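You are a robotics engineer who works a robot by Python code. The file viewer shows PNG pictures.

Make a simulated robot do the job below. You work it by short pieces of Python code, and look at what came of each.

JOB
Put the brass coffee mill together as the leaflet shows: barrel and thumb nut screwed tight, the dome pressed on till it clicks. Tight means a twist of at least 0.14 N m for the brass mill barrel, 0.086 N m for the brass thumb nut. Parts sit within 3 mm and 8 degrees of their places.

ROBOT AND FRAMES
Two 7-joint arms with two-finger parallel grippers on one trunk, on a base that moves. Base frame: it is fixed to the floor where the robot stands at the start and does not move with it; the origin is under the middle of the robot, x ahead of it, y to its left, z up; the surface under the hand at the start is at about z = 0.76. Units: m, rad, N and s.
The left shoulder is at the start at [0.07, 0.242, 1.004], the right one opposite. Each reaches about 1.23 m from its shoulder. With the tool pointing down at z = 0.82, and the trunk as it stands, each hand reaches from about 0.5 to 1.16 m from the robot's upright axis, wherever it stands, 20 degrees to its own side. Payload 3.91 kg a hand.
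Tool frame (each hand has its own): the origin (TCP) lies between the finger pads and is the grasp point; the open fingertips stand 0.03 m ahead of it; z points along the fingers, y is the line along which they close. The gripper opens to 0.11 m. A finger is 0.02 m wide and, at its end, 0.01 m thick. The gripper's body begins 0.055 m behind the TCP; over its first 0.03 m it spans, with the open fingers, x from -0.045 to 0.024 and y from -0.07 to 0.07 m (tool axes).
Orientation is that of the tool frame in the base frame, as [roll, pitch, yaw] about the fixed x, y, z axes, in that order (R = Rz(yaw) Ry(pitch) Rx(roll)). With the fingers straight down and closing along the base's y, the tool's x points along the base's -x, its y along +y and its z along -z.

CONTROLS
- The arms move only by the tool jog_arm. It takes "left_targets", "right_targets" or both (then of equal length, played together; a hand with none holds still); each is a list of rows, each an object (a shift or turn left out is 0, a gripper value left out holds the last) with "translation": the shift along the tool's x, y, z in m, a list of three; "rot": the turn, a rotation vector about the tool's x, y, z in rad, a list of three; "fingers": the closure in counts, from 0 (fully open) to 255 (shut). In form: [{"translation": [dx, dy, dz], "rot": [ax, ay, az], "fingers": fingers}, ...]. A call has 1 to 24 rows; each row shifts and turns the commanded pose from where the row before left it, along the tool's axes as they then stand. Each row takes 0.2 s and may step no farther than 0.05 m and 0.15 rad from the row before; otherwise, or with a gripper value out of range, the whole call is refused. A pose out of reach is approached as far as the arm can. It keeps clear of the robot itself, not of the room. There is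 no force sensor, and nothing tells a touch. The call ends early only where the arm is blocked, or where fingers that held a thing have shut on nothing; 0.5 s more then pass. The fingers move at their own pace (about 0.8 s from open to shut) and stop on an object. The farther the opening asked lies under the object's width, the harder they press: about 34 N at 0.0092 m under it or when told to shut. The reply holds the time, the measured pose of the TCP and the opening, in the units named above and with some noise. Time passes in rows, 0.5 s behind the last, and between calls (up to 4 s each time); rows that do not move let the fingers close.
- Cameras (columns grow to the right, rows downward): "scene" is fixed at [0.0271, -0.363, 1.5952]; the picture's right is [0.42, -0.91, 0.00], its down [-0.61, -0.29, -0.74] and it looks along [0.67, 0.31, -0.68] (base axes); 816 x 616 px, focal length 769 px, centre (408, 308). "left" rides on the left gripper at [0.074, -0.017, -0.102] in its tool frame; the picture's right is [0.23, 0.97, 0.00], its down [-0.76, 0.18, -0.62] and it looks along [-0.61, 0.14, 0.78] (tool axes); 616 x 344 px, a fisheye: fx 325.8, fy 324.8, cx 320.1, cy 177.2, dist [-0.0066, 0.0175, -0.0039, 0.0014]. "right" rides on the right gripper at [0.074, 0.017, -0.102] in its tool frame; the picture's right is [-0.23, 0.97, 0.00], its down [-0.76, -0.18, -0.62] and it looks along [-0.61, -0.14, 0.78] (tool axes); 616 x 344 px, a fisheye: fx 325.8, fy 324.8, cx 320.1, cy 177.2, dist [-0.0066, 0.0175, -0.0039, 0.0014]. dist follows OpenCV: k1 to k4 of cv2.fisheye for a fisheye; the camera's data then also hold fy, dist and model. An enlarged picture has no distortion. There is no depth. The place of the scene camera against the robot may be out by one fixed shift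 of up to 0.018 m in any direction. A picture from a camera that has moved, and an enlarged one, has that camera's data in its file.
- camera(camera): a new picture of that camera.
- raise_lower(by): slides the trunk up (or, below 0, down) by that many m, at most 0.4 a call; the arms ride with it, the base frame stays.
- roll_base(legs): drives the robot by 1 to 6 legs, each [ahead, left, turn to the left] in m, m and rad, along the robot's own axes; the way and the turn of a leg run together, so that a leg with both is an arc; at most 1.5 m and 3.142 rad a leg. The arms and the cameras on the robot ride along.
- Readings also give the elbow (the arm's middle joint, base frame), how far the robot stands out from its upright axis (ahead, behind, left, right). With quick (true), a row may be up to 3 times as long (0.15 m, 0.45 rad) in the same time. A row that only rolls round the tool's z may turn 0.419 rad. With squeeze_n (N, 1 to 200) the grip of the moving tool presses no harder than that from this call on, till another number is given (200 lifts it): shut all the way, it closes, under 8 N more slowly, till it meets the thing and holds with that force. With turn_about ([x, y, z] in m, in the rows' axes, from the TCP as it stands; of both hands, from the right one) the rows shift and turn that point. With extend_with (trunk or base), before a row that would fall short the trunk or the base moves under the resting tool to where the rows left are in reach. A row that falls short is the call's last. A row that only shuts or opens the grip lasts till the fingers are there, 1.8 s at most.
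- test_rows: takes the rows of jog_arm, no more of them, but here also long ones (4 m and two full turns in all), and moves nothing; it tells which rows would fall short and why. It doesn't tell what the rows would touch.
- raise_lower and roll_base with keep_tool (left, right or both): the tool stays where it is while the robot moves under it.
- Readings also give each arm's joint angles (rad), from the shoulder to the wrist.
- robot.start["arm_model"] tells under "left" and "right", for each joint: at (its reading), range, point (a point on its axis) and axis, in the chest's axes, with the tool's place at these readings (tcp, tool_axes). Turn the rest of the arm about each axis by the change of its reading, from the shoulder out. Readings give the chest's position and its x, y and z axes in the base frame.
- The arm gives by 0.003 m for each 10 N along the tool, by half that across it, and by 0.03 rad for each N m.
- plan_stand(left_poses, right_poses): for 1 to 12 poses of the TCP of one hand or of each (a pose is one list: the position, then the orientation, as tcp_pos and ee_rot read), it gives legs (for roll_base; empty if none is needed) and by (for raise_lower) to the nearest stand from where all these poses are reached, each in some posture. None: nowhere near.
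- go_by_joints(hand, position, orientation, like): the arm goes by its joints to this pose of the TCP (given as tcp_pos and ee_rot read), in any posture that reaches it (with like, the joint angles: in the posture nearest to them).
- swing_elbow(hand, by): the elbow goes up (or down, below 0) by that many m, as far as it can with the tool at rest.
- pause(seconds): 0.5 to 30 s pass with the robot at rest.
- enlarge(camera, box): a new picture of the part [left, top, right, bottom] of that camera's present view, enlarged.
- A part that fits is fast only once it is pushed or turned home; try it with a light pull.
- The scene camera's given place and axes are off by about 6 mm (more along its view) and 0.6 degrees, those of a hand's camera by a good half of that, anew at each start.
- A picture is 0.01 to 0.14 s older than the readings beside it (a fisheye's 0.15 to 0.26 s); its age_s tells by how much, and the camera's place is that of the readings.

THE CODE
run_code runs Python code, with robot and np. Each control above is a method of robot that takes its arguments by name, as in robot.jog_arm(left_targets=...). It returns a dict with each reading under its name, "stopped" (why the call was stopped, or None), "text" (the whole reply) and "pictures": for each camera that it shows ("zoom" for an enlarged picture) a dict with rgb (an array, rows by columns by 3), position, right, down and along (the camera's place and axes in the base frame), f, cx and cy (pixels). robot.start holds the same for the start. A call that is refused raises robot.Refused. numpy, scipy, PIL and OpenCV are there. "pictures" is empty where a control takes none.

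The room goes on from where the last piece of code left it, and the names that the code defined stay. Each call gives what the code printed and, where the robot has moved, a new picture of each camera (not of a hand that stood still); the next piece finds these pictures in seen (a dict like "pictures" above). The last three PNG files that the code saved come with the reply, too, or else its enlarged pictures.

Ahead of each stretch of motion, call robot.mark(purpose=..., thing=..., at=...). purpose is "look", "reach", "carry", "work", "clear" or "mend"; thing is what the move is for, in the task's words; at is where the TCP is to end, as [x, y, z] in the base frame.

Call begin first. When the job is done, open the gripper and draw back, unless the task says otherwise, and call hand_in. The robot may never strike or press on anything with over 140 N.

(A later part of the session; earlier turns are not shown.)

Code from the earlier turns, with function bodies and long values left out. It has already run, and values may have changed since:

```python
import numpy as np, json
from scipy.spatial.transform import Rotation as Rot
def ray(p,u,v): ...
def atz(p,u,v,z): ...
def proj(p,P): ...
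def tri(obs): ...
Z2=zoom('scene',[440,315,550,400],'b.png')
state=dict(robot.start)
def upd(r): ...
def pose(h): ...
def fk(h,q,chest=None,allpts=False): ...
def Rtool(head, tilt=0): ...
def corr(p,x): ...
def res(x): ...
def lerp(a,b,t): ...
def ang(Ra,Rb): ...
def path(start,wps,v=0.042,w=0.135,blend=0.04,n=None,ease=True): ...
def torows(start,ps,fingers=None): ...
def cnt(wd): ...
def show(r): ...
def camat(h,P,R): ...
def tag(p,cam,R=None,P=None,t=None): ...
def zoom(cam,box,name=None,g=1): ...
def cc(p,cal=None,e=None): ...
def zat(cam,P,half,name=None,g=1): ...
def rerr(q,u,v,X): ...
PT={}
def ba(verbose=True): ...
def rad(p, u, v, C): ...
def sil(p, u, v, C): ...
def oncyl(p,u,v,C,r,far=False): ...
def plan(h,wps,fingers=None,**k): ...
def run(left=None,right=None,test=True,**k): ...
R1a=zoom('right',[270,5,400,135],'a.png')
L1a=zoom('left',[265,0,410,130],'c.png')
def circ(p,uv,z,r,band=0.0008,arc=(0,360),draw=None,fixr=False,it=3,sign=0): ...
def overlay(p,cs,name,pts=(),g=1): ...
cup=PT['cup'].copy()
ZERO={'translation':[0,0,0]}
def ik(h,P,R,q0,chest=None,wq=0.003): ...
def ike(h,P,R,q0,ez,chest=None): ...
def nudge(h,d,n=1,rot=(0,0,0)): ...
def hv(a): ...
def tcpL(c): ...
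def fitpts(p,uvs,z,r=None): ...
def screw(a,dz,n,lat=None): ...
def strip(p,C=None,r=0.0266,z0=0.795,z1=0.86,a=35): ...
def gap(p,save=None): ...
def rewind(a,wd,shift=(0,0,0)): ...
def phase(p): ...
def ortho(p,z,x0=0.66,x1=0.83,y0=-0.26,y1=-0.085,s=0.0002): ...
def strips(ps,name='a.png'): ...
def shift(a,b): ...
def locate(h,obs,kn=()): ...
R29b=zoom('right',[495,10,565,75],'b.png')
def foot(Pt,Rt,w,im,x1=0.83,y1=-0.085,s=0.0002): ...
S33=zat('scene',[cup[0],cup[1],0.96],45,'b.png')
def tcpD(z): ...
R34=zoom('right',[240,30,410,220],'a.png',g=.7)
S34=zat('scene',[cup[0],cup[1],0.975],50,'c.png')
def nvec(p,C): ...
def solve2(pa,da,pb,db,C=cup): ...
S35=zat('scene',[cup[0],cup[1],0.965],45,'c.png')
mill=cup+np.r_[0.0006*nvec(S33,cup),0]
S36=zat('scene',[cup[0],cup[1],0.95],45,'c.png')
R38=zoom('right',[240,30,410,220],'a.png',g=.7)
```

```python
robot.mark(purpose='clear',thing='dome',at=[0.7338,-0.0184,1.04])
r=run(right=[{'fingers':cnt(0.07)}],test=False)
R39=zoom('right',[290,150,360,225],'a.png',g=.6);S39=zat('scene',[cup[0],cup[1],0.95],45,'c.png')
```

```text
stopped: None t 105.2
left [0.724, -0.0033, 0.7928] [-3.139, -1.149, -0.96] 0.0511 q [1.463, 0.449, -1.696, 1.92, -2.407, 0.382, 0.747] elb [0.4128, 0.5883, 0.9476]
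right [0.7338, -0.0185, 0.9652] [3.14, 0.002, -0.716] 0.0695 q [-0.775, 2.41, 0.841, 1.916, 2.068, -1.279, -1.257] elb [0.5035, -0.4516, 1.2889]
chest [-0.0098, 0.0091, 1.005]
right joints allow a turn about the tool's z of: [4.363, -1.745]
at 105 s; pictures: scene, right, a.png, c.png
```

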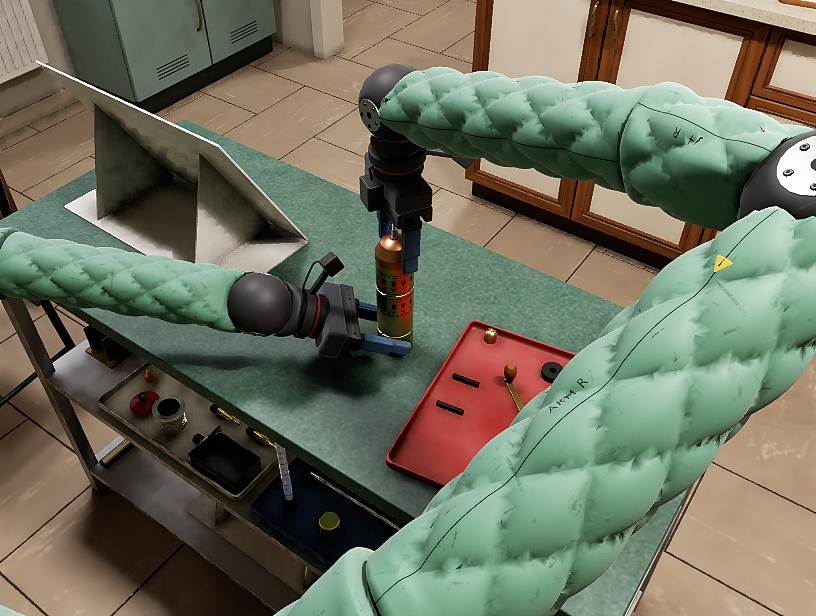

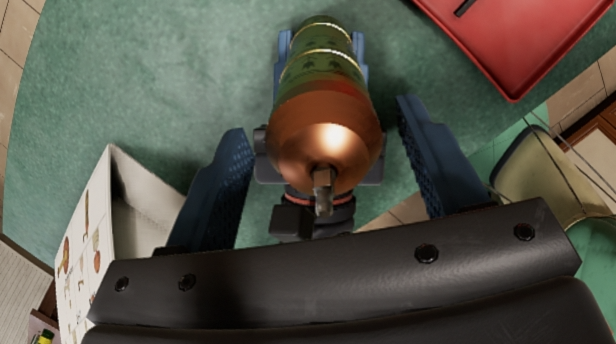

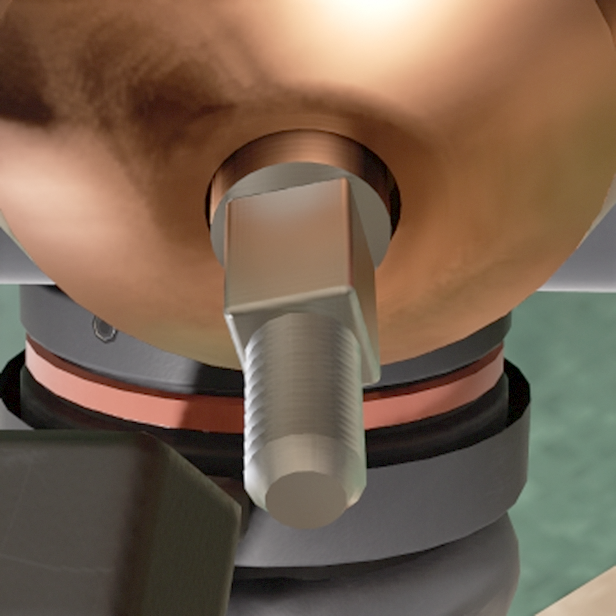

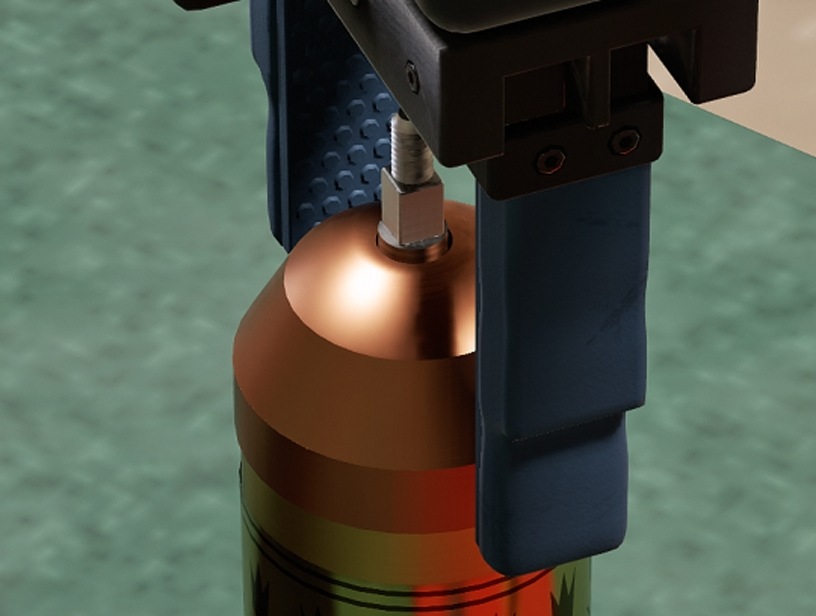

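```python
print('dome bottom before',oncyl(S36,415,523,mill,.0266),'shoulder',oncyl(S36,415,530,mill,.026),'after',oncyl(S39,416,533.5,mill,.0266))
q=cc(R39)
for z,uvs in((0.9738,[(223,310),(353,288),(381,380)]),(0.9638,[(228,200),(347,178)])):
    X=[atz(q,*uv,z) for uv in uvs]
    for a,b in zip(X,X[1:]): print(np.linalg.norm(b-a),np.degrees(np.arctan2(*(b-a)[1::-1])))
print('tip',atz(q,306,499,0.9848),'shoulder',atz(q,300,238,0.9638))
X=[atz(cc(R29b),u/1.5,v/1.5,0.7732) for u,v in[(363,437),(482,427),(432,552),(317,561),(363,437)]]
for a,b in zip(X,X[1:]): print('hole',np.linalg.norm(b-a),np.degrees(np.arctan2(*(b-a)[1::-1])))
hub=PT['hub'].copy();knob=PT['knob'].copy();hc=np.degrees(np.arctan2(*(knob-hub)[1::-1]));print(hc,np.linalg.norm((knob-hub)[:2]))
print('sq',sil(S39,401,193,mill),sil(S39,401,247,mill))
Bz=zoom('left',[465,30,535,90],'a.png',g=.7)
```

```text
dome bottom before 0.931 shoulder 0.9291 after 0.929
0.006899767449859737 -131.60586520379428
0.006635784832718615 140.17856109539014
0.006762766670900299 -130.98292722288397
tip [ 0.731  -0.0155  0.9848] shoulder [ 0.7308 -0.0151  0.9638]
hole 0.00767346105554926 -139.6021411896349
hole 0.007652968319004425 130.38065065380204
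hole 0.007682178988255808 40.21991610258553
hole 0.007629117475887926 -49.68459787333574
40.5203219807697 0.07803894562433474
sq [-0.0016  0.9706] [-0.0017  0.9607]
at 105 s; pictures: a.png
```

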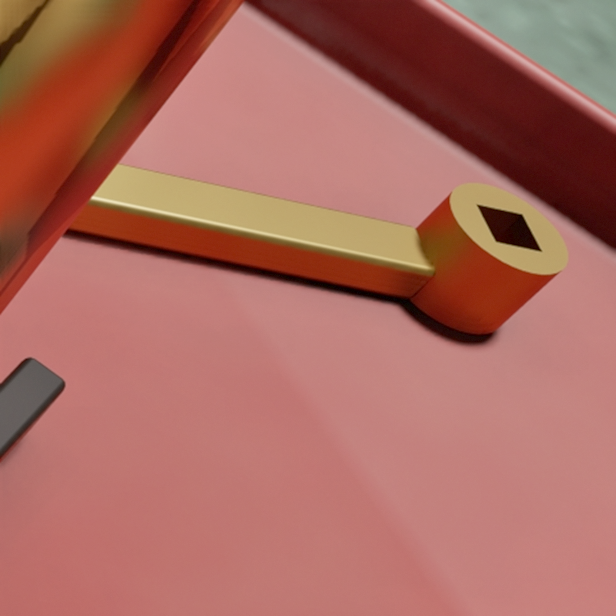

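```python
dR=np.array([-0.002,0.0005,0]);Rc=Rtool(hc-180);gC=hub+dR+0.023*hv(hc);gC[2]=0.7945
P_,R_=pose('right')
robot.mark(purpose='reach',thing='crank',at=gC.tolist())
r=run(right=plan('right',[([P_[0],P_[1],1.045],Rtool(-58)),([P_[0]-0.02,P_[1]-0.11,1.03],Rtool(-90)),([gC[0],gC[1],0.88],Rtool(hc-177)),([gC[0],gC[1],0.82],Rc)],blend=[.025,.05,.03],fingers={5:cnt(0.03)},w=0.145)+[ZERO])
R40=zoom('right',[245,10,395,220],'a.png',g=.7);S40=zat('scene',gC-[0,0,.02],55,'c.png',g=.8)
```

```text
stopped: None t 108.5
left [0.7239, -0.0033, 0.7928] [-3.138, -1.15, -0.962] 0.0511 q [1.463, 0.45, -1.698, 1.92, -2.407, 0.379, 0.745] elb [0.4105, 0.5912, 0.9453]
right [0.69, -0.2296, 0.8224] [-3.141, 0.003, -2.434] 0.0305 q [-0.595, 2.08, 0.408, 2.135, 1.799, -1.143, 0.332] elb [0.4129, -0.6045, 1.2142]
chest [-0.0111, 0.0072, 1.0029]
right joints allow a turn about the tool's z of: [2.967, -3.316]
at 109 s; pictures: scene, right, a.png, c.png
```

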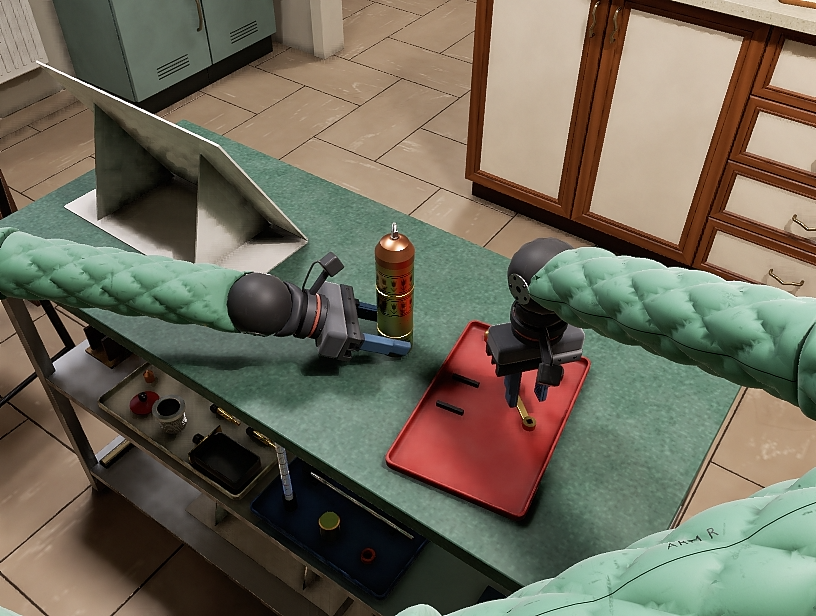

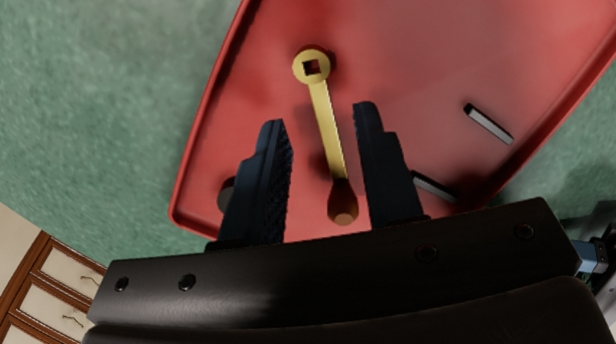

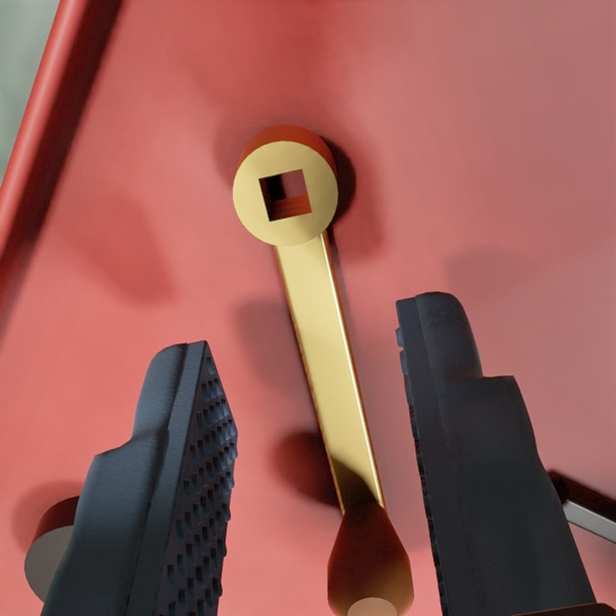

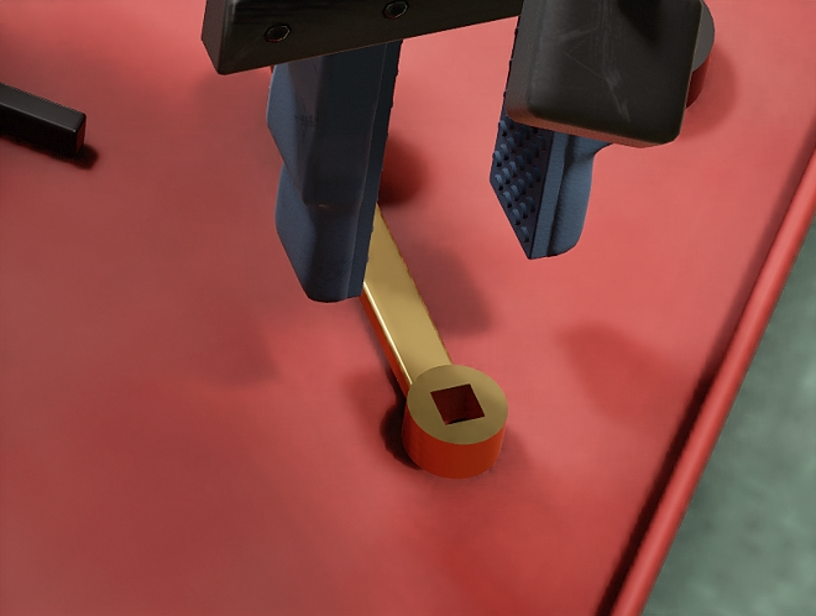

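```python
R40b=zoom('right',[310,180,375,245]);R40c=zoom('right',[455,90,525,160],'b.png',g=.7)
_,_,w2=circ(R40b,atz(cc(R40),372,612,knob[2]),knob[2],0.005,sign=-1,band=.001,draw='a.png')
w3=np.mean([(259,178),(303,169),(312,212),(268,222)],0)
Pt,Rt=locate('right',[(knob,R40b,*w2),(hub,R40,*w3)],[([0.0097,-0.016,0.0297],S40,529,260),([-0.0097,-0.016,0.0297],S40,490,181),([0.0097,0.016,0.0297],S40,362,295)])
print(Pt,Rt.T@(hub-Pt),Rt.T@(knob-Pt),Rot.from_matrix(Rt).as_euler('xyz'))
```

```text
circ [ 0.7319 -0.1935  0.7991] r 0.0049 px [314.7 358.2] med 0.06 mm
hand offset [ 0.3  0.2 -0.7 -1.3 -0.   4.3] res [-0.8  0.3  0.4 -0.4  0.2 -0.   0.7  0.4  0.3 -0.3]
[ 0.6903 -0.2294  0.8217] [0.0237 0.0009 0.0485] [-0.0544  0.0005  0.0227] [-3.14    0.0022 -2.4297]
at 109 s; pictures: b.png, a.png
```

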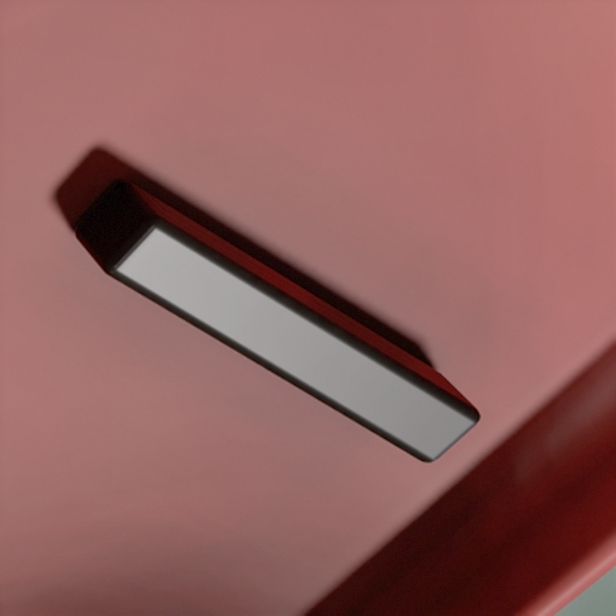

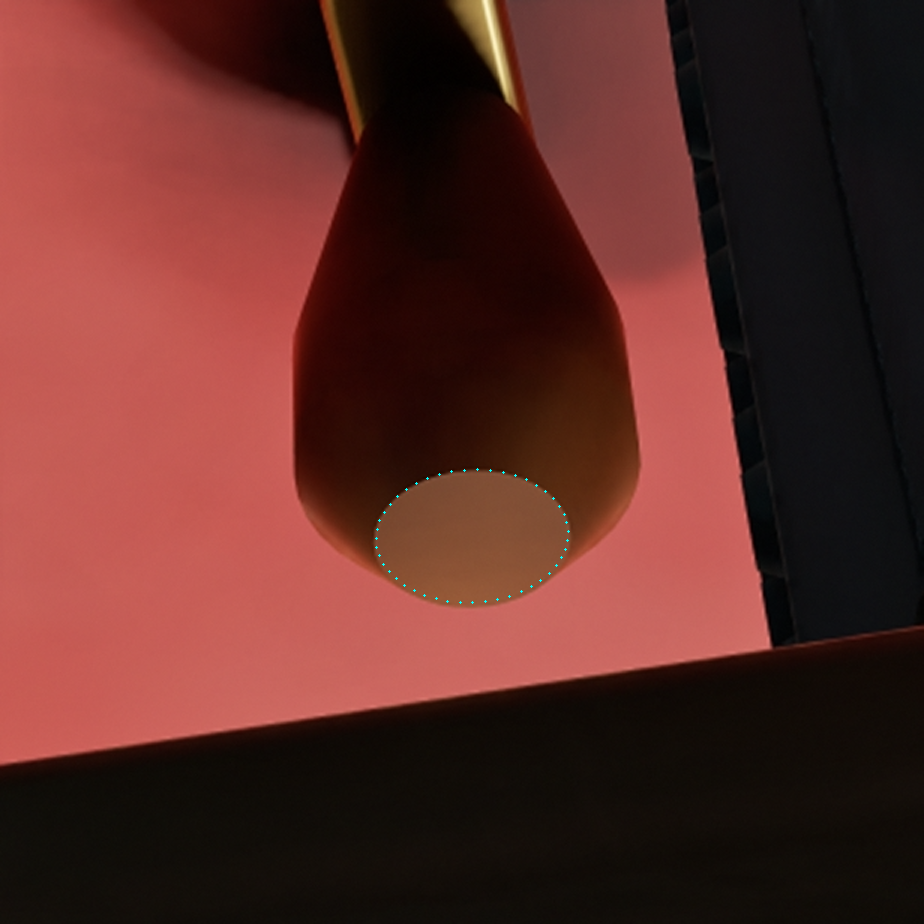

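```python
rows=[{'translation':[0.0005,0.0007,0.010]},{'translation':[0,0,0.012]},{'translation':[0,0,0.0056]},ZERO,{'fingers':255},ZERO]
r=run(right=rows,test=False)
R41=zoom('right',[245,30,395,240],'a.png',g=.7);S41=zat('scene',gC-[0,0,.02],55,'c.png',g=.8);P41,R41r=pose('right')
if 0.006<state['right_width']<0.012:
    robot.mark(purpose='carry',thing='crank',at=[0.7137,0.0,0.995])
    r=run(right=nudge('right',[0,0,0.006])+nudge('right',[0,0,0.02],2),test=False)
    R42=zoom('right',[245,30,395,240],'b.png',g=.7)
```

```text
stopped: None t 110.3
left [0.7239, -0.0033, 0.7928] [-3.14, -1.15, -0.962] 0.0511 q [1.463, 0.449, -1.698, 1.918, -2.405, 0.379, 0.745] elb [0.4105, 0.5912, 0.9453]
right [0.688, -0.2277, 0.7949] [-3.139, -0.002, -2.435] 0.0089 q [-0.642, 2.093, 0.4, 2.135, 1.77, -1.1, 0.349] elb [0.4239, -0.602, 1.2054]
chest [-0.0114, 0.0075, 1.003]
right joints allow a turn about the tool's z of: [2.793, -3.316]
stopped: None t 111.3
left [0.7239, -0.0033, 0.7928] [-3.14, -1.15, -0.962] 0.0511 q [1.463, 0.449, -1.698, 1.918, -2.407, 0.379, 0.745] elb [0.4105, 0.5912, 0.9453]
right [0.6875, -0.2288, 0.8187] [-3.139, 0.002, -2.435] 0.0089 q [-0.604, 2.075, 0.415, 2.138, 1.794, -1.145, 0.337] elb [0.4117, -0.6035, 1.2123]
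chest [-0.0111, 0.0073, 1.0032]
right joints allow a turn about the tool's z of: [2.967, -3.316]
at 111 s; pictures: scene, right, a.png, c.png, b.png
```

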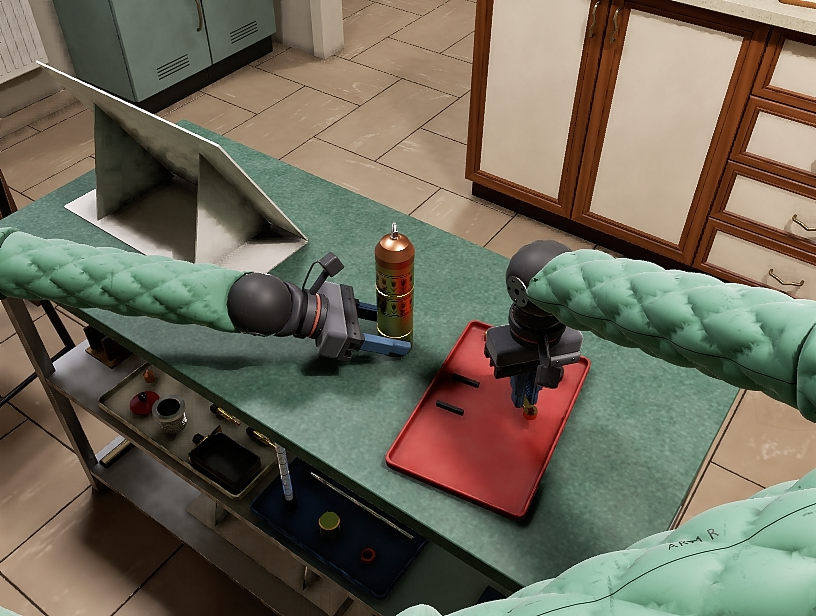

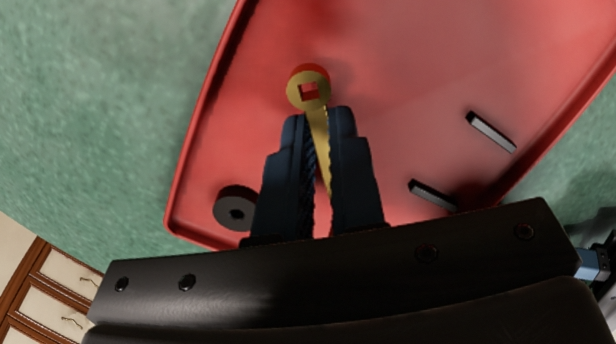

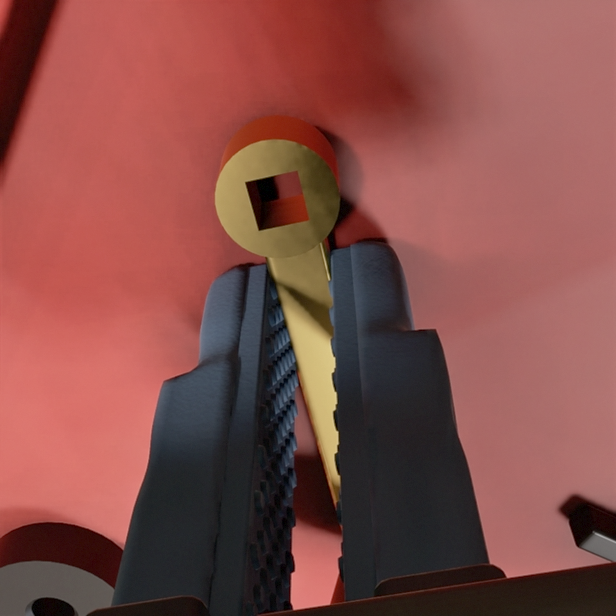

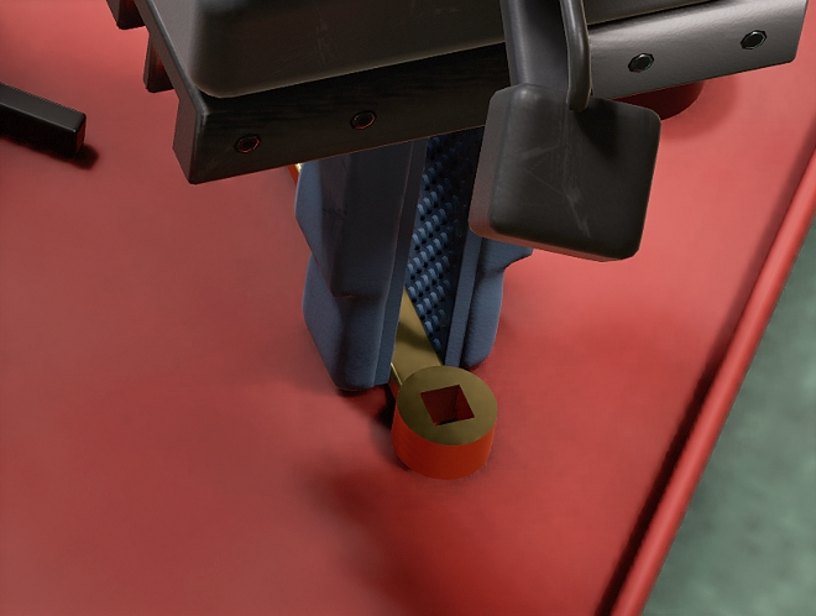

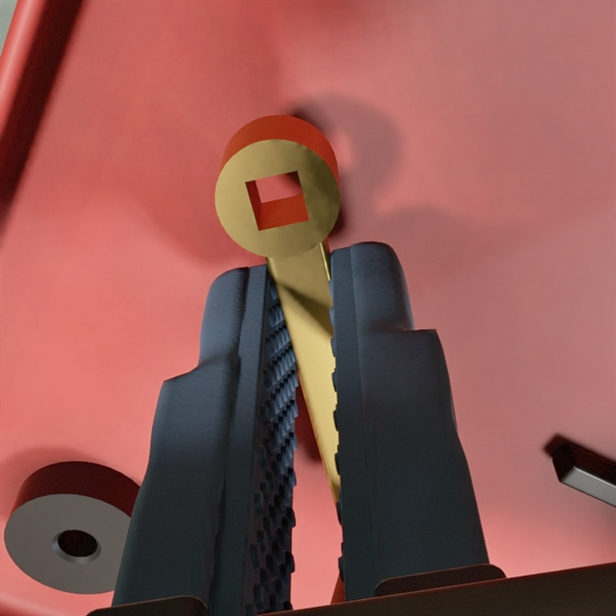

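```python
def intool(p,u,v,zt):
    o,d=ray(cc(p),u,v);o=p['Rt'].T@(o-p['Pt']);d=p['Rt'].T@d;return o+d*(zt-o[2])/d[2]
X=[intool(R42,*uv,0.021) for uv in[(245,182),(297,171),(309,220),(257,231)]];offC=np.mean(X,0);print(offC,[np.degrees(np.arctan2(*(b-a)[1::-1])) for a,b in zip(X,X[1:])])
Rk=Rtool(-41);ax=np.array([0.7309,-0.0153,0])
def tcpC(z): return ax+[0,0,z+0.010]-Rk@offC   # z: hub's underside
P_,R_=pose('right')
r=run(right=plan('right',[([P_[0],P_[1]+0.03,0.96],Rtool(-108)),([P_[0]+0.01,P_[1]+0.12,1.05],Rtool(-78)),(tcpC(1.02),Rtool(-45)),(tcpC(0.992),Rk)],blend=[.05,.04,.015],v=0.035,w=0.145)+[ZERO])
R43=zoom('right',[265,35,365,135],'a.png',g=.7);S43=zat('scene',[cup[0],cup[1],0.985],40,'c.png')
```

```text
[ 0.0219 -0.0004  0.021 ] [np.float64(90.69733545711517), np.float64(-179.88035461361832), np.float64(-89.77764676202948)]
stopped: None t 114.6
left [0.724, -0.0034, 0.7928] [-3.14, -1.15, -0.962] 0.0511 q [1.463, 0.447, -1.696, 1.92, -2.409, 0.382, 0.747] elb [0.409, 0.5883, 0.9483]
right [0.713, -0.0002, 1.0223] [-3.142, 0.001, -0.713] 0.0089 q [-0.749, 2.414, 0.932, 1.911, 2.11, -1.368, -1.22] elb [0.4964, -0.4511, 1.2971]
chest [-0.0115, 0.0103, 1.0046]
right joints allow a turn about the tool's z of: [4.363, -1.92]
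at 115 s; pictures: scene, right, a.png, c.png
```

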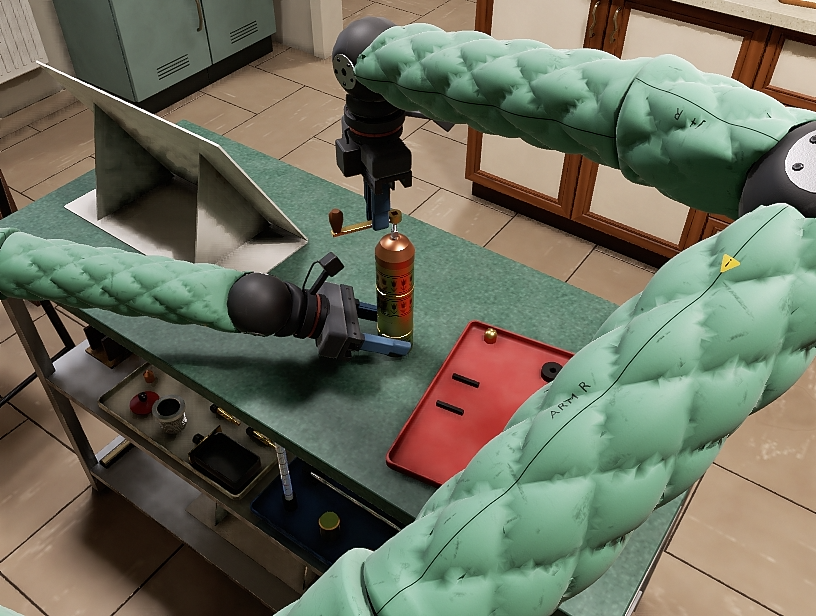

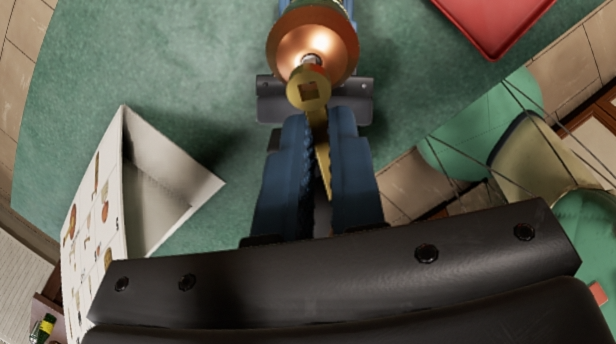

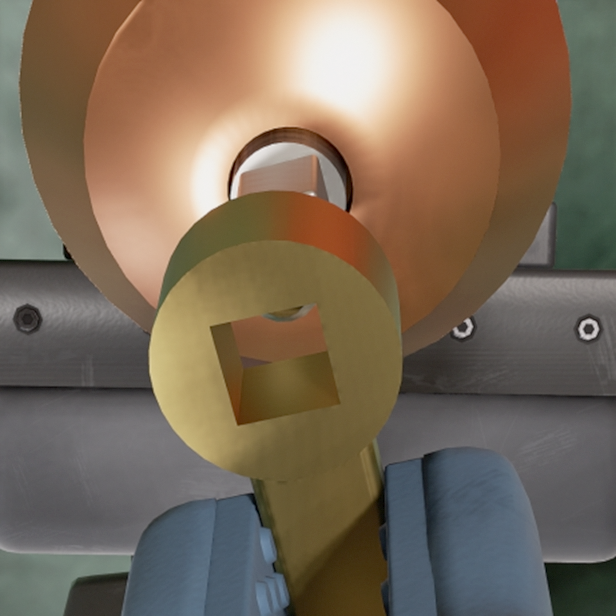

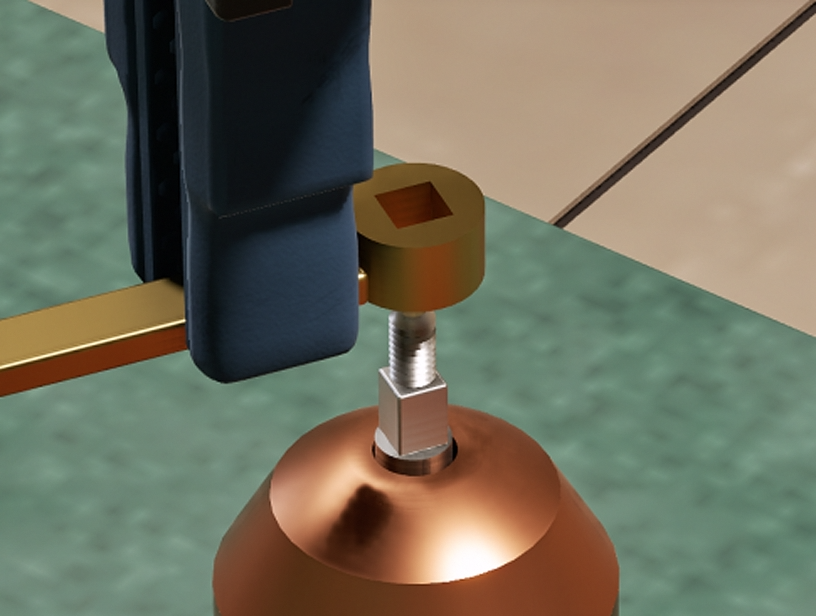

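```python
hs=np.mean([(374,196),(431,181),(453,213),(396,228)],0);hr=np.mean([(209,326),(317,303),(341,403),(235,426)],0)
a=sil(S43,*hs,cup);b=sil(S43,412.5,335,cup);b2=sil(S43,414,440,cup);print(a,b,b2)
c=sil(R43,*hr,ax);d_=sil(R43,289.5,202,ax);d2=sil(R43,285,283,ax);print(c,d_,d2)
X=[atz(cc(R43),*uv,0.9638) for uv in[(239,173),(316,155)]];print(np.degrees(np.arctan2(*(X[1]-X[0])[1::-1])))
X=[atz(cc(R43),*uv,1.001) for uv in[(209,326),(317,303)]];print(np.degrees(np.arctan2(*(X[1]-X[0])[1::-1])))
```

```text
[0.001  1.0011] [0.0006 0.9805] [0.0007 0.9635]
[0.0006 1.0028] [0.0004 0.9696] [0.0003 0.9877]
-131.09799304729583
-131.5911642264491
at 115 s; pictures: none, as the robot has not moved
```

```python
d=solve2(S43,-0.0004,R43,-0.00025)
r=run(right=nudge('right',d+[0,0,-0.003])+nudge('right',[0,0,-0.012],2)+[ZERO],test=False)
R44=zoom('right',[278,60,338,120],'a.png',g=.7);S44=zat('scene',[cup[0],cup[1],0.985],40,'c.png')
```

```text
stopped: None t 115.5
left [0.724, -0.0034, 0.7928] [-3.14, -1.15, -0.962] 0.0511 q [1.463, 0.449, -1.696, 1.92, -2.409, 0.382, 0.747] elb [0.409, 0.5883, 0.9483]
right [0.7148, 0.0013, 1.0081] [3.14, 0.001, -0.713] 0.0089 q [-0.761, 2.414, 0.922, 1.923, 2.094, -1.347, -1.213] elb [0.4974, -0.4503, 1.2932]
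chest [-0.0114, 0.0102, 1.0046]
right joints allow a turn about the tool's z of: [4.363, -1.92]
at 116 s; pictures: scene, right, a.png, c.png
```

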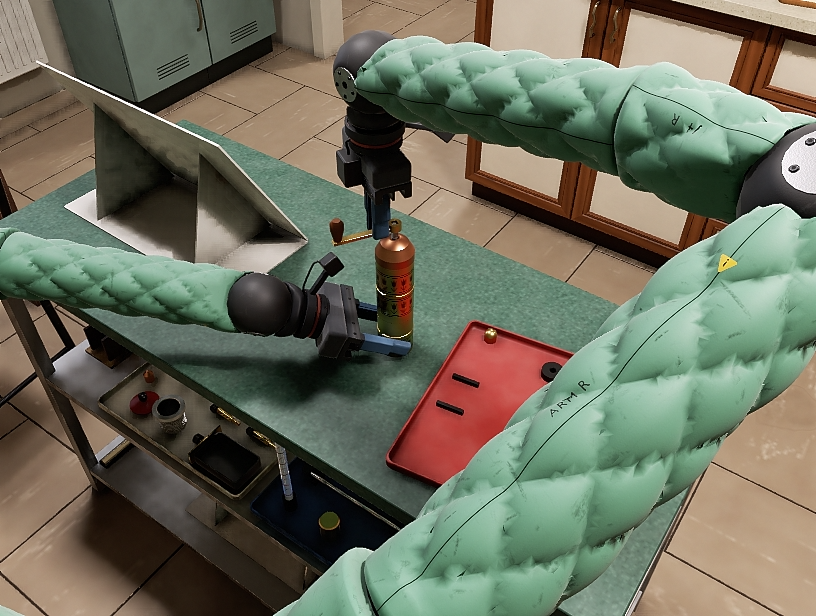

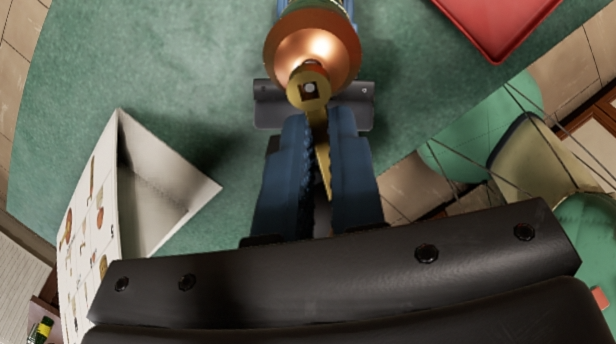

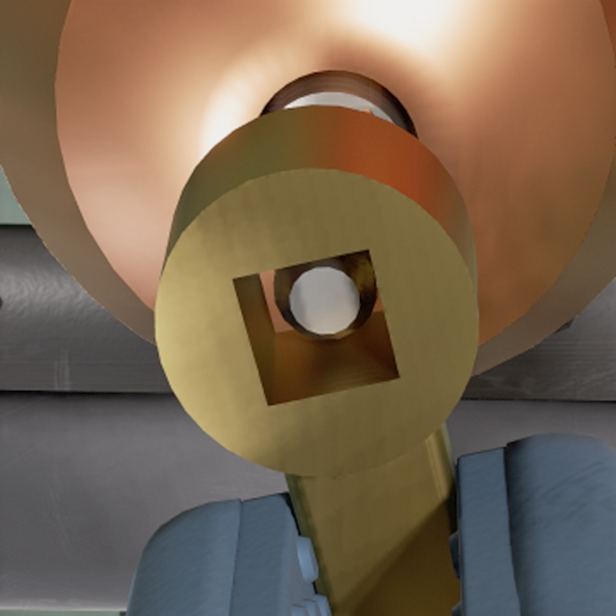

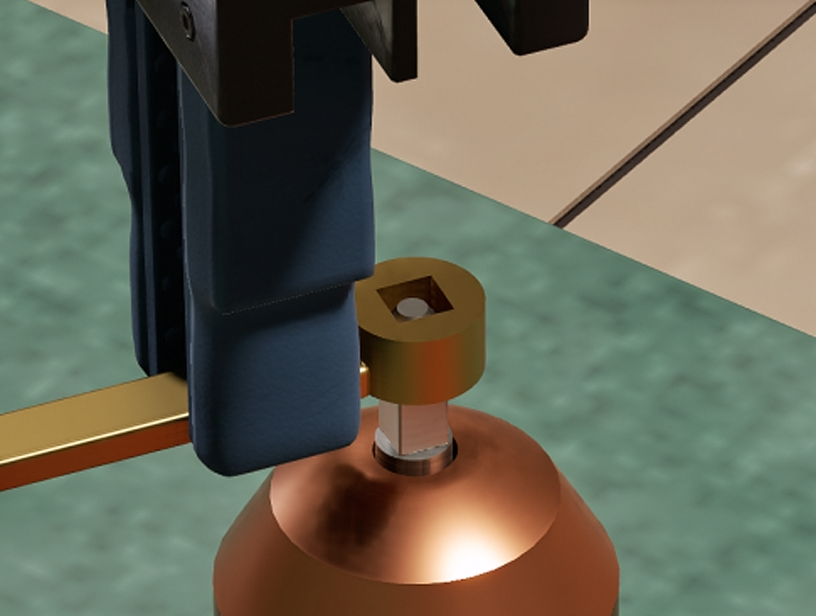

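```python
R44=zoom('right',[278,60,338,120],'a.png',g=.7);S44=zat('scene',[cup[0],cup[1],0.985],40,'c.png');print(R44['age_s'],S44['age_s'])
```

```text
0.256 0.106
at 116 s; pictures: a.png, c.png
```

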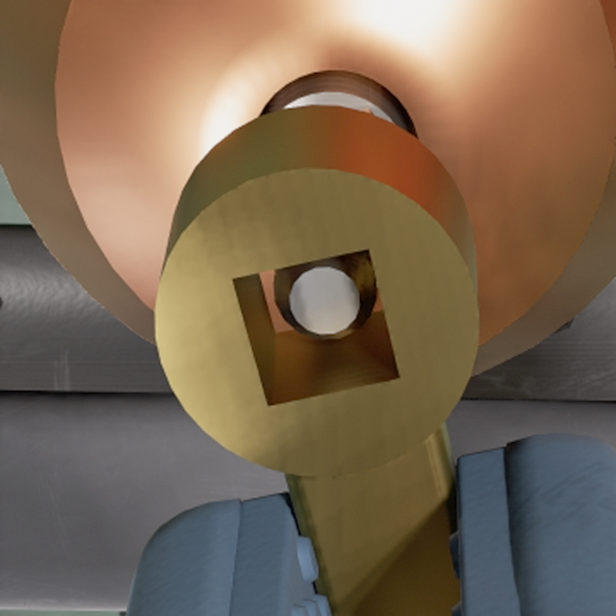

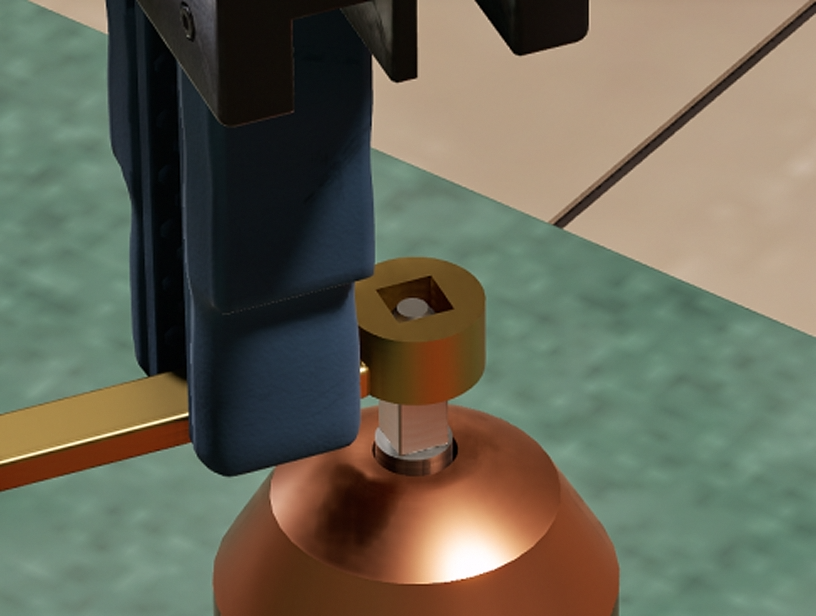

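```python
for p,uv in((R43,(291,165)),(R44,(338,105))): circ(p,uv,0.9545,0.0187,band=.001,arc=(70,125,235,290))
R44w=zoom('right',[250,0,375,125]);circ(R44w,ax,0.9545,0.0187,band=.002,arc=(-120,120),draw='a.png');circ(R43,ax,0.9545,0.0187,band=.002,arc=(-120,120))
circ(R38,ax,0.9545,0.0187,band=.002,arc=(-100,100))
print(sil(R44,317,328,ax),sil(R44,325,300,ax),sil(S44,414.7,299,cup),sil(S44,412.5,307,cup))
```

```text
circ [ 0.7302 -0.0135  0.9545] r 0.0191 px [292.2 166. ] med 0.03 mm
 circ [ 0.7314 -0.0145  0.9545] r 0.0185 px [337.  120.9] med 0.03 mm
 circ [ 0.7315 -0.0145  0.9545] r 0.0185 px [308.9 347.6] med 0.00 mm
 circ [ 0.7303 -0.0135  0.9545] r 0.0191 px [292.2 165.8] med 0.01 mm
 circ [ 0.731  -0.0157  0.9545] r 0.0190 px [303.9 442.3] med 0.06 mm
[0.0013 0.9885] [0.0009 0.9846] [0.001  0.9863] [0.0007 0.985 ]
at 116 s; pictures: a.png
```

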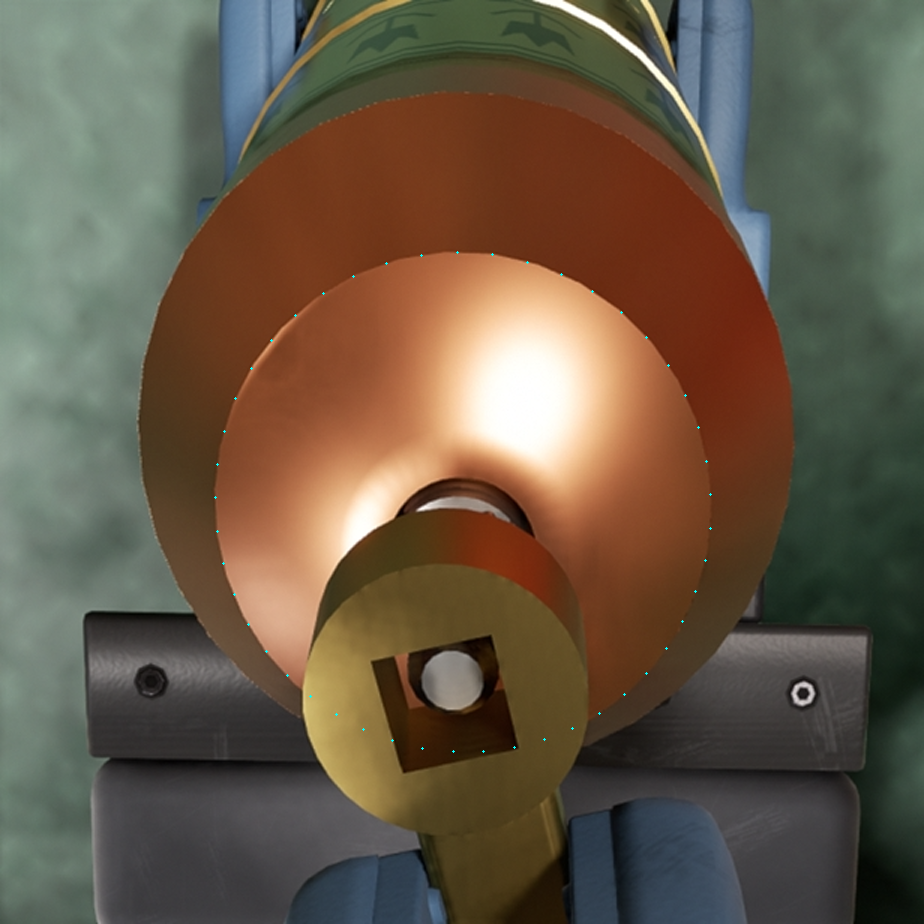

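```python
d=solve2(S43,-0.0003,R43,-0.0003)
r=run(right=nudge('right',d)+nudge('right',[0,0,-0.0131],4)+[ZERO],test=False)
R45=zoom('right',[278,60,338,120],'a.png',g=.7);S45=zat('scene',[cup[0]-0.015,cup[1]+0.02,0.98],55,'c.png')
```

```text
stopped: None t 116.8
left [0.724, -0.0034, 0.7928] [-3.14, -1.151, -0.962] 0.0511 q [1.463, 0.447, -1.695, 1.92, -2.409, 0.382, 0.747] elb [0.409, 0.5883, 0.9483]
right [0.7124, 0.0015, 0.9957] [3.14, -0.004, -0.717] 0.0089 q [-0.77, 2.416, 0.913, 1.934, 2.08, -1.33, -1.204] elb [0.4996, -0.4474, 1.2912]
chest [-0.0117, 0.0103, 1.0047]
right joints allow a turn about the tool's z of: [4.363, -1.92]
at 117 s; pictures: scene, right, a.png, c.png
```

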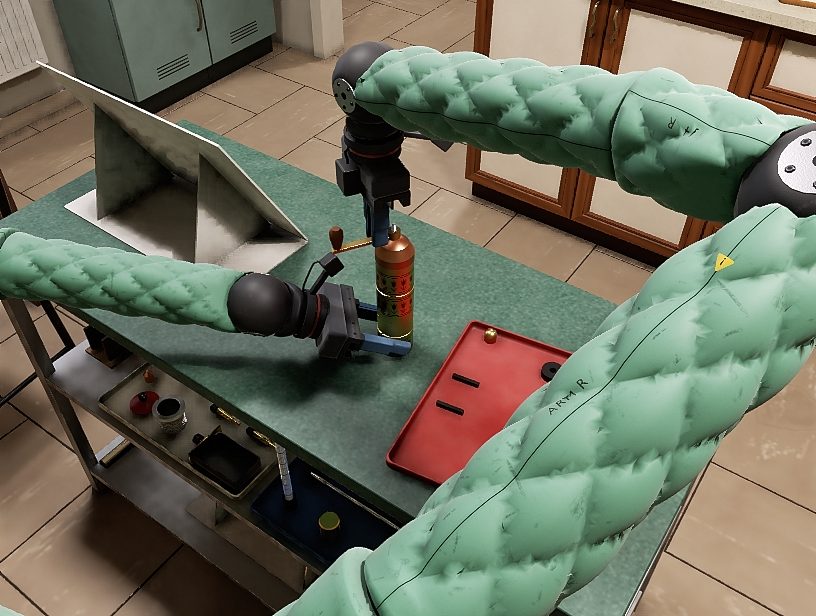

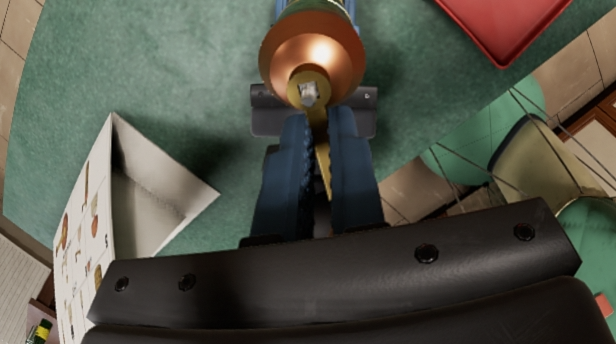

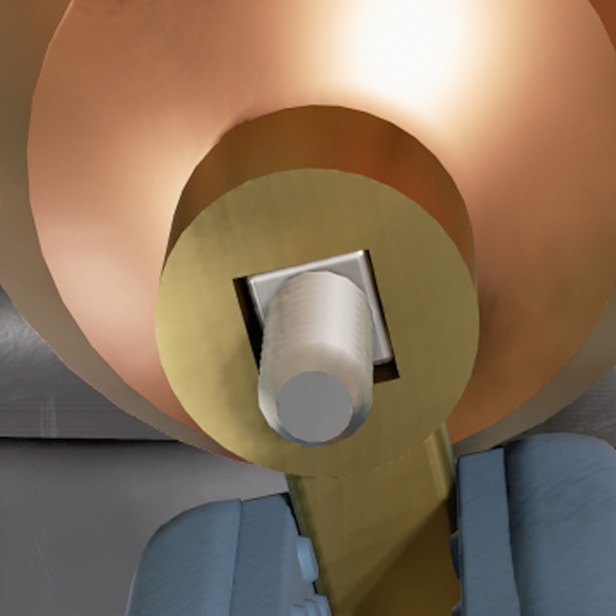

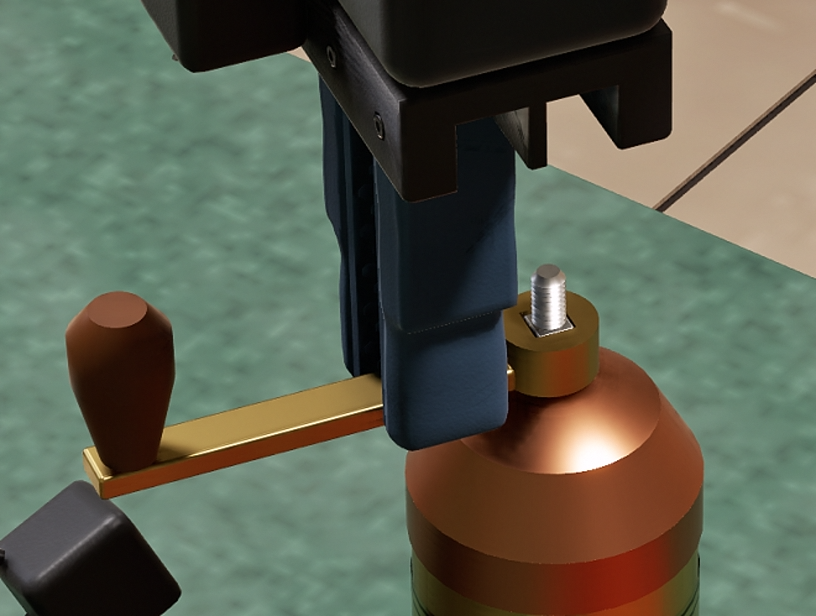

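```python
nut=tri([(cc(Z2),378,134),(cc(R1a),425.5,526),(cc(L1a),346,104)]);print(nut);nut=nut[0]
print(sil(Z2,329,172,nut),sil(Z2,422,178,nut),'cyl top',oncyl(Z2,375,172,nut,.0093),'bot',oncyl(Z2,375,211,nut,.0095))
P_,R_=pose('right')
robot.mark(purpose='clear',thing='crank',at=[P_[0],P_[1],1.05])
r=run(right=[{'fingers':cnt(0.031)}],test=False)
Rn=Rtool(0);gN=np.array([nut[0]-0.0015,nut[1]+0.0005,0.7955])
robot.mark(purpose='reach',thing='brass thumb nut',at=gN.tolist())
P_,R_=pose('right')
r=run(right=plan('right',[([P_[0],P_[1],1.055],Rtool(-35)),([gN[0],gN[1],1.04],Rtool(-15)),([gN[0],gN[1],0.90],Rn),([gN[0],gN[1],0.825],Rn)],blend=[.02,.06,.02])+[ZERO,ZERO])
R46=zoom('right',[250,40,400,170],'a.png',g=.7);S46=zat('scene',nut+[0,0,.01],45,'b.png',g=.8);S46b=zat('scene',[cup[0]-0.015,cup[1]+0.02,0.98],55,'c.png')
```

```text
(array([ 0.8001, -0.1385,  0.7762]), [0.0001, 0.0009, 0.0008])
[-0.0092  0.7638] [0.0099 0.7651] cyl top 0.7746 bot 0.7635
stopped: None t 117.4
left [0.724, -0.0034, 0.7928] [-3.139, -1.15, -0.962] 0.0511 q [1.463, 0.447, -1.695, 1.92, -2.409, 0.382, 0.747] elb [0.409, 0.5883, 0.9483]
right [0.7133, 0.0021, 0.9947] [3.14, -0.004, -0.717] 0.0309 q [-0.771, 2.416, 0.913, 1.936, 2.079, -1.328, -1.204] elb [0.5015, -0.4489, 1.2922]
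chest [-0.0115, 0.0103, 1.0045]
right joints allow a turn about the tool's z of: [4.363, -1.92]
stopped: None t 120.2
left [0.724, -0.0034, 0.7928] [-3.139, -1.15, -0.962] 0.0511 q [1.461, 0.449, -1.695, 1.92, -2.41, 0.382, 0.747] elb [0.4094, 0.5904, 0.9482]
right [0.7977, -0.1376, 0.8252] [-3.137, 0.0, -0.001] 0.0309 q [-0.922, 2.248, 0.733, 1.864, 1.873, -1.18, -2.124] elb [0.5124, -0.5173, 1.2007]
chest [-0.0103, 0.0091, 1.0053]
right joints allow a turn about the tool's z of: [5.236, -0.873]
at 120 s; pictures: scene, right, a.png, b.png, c.png
```

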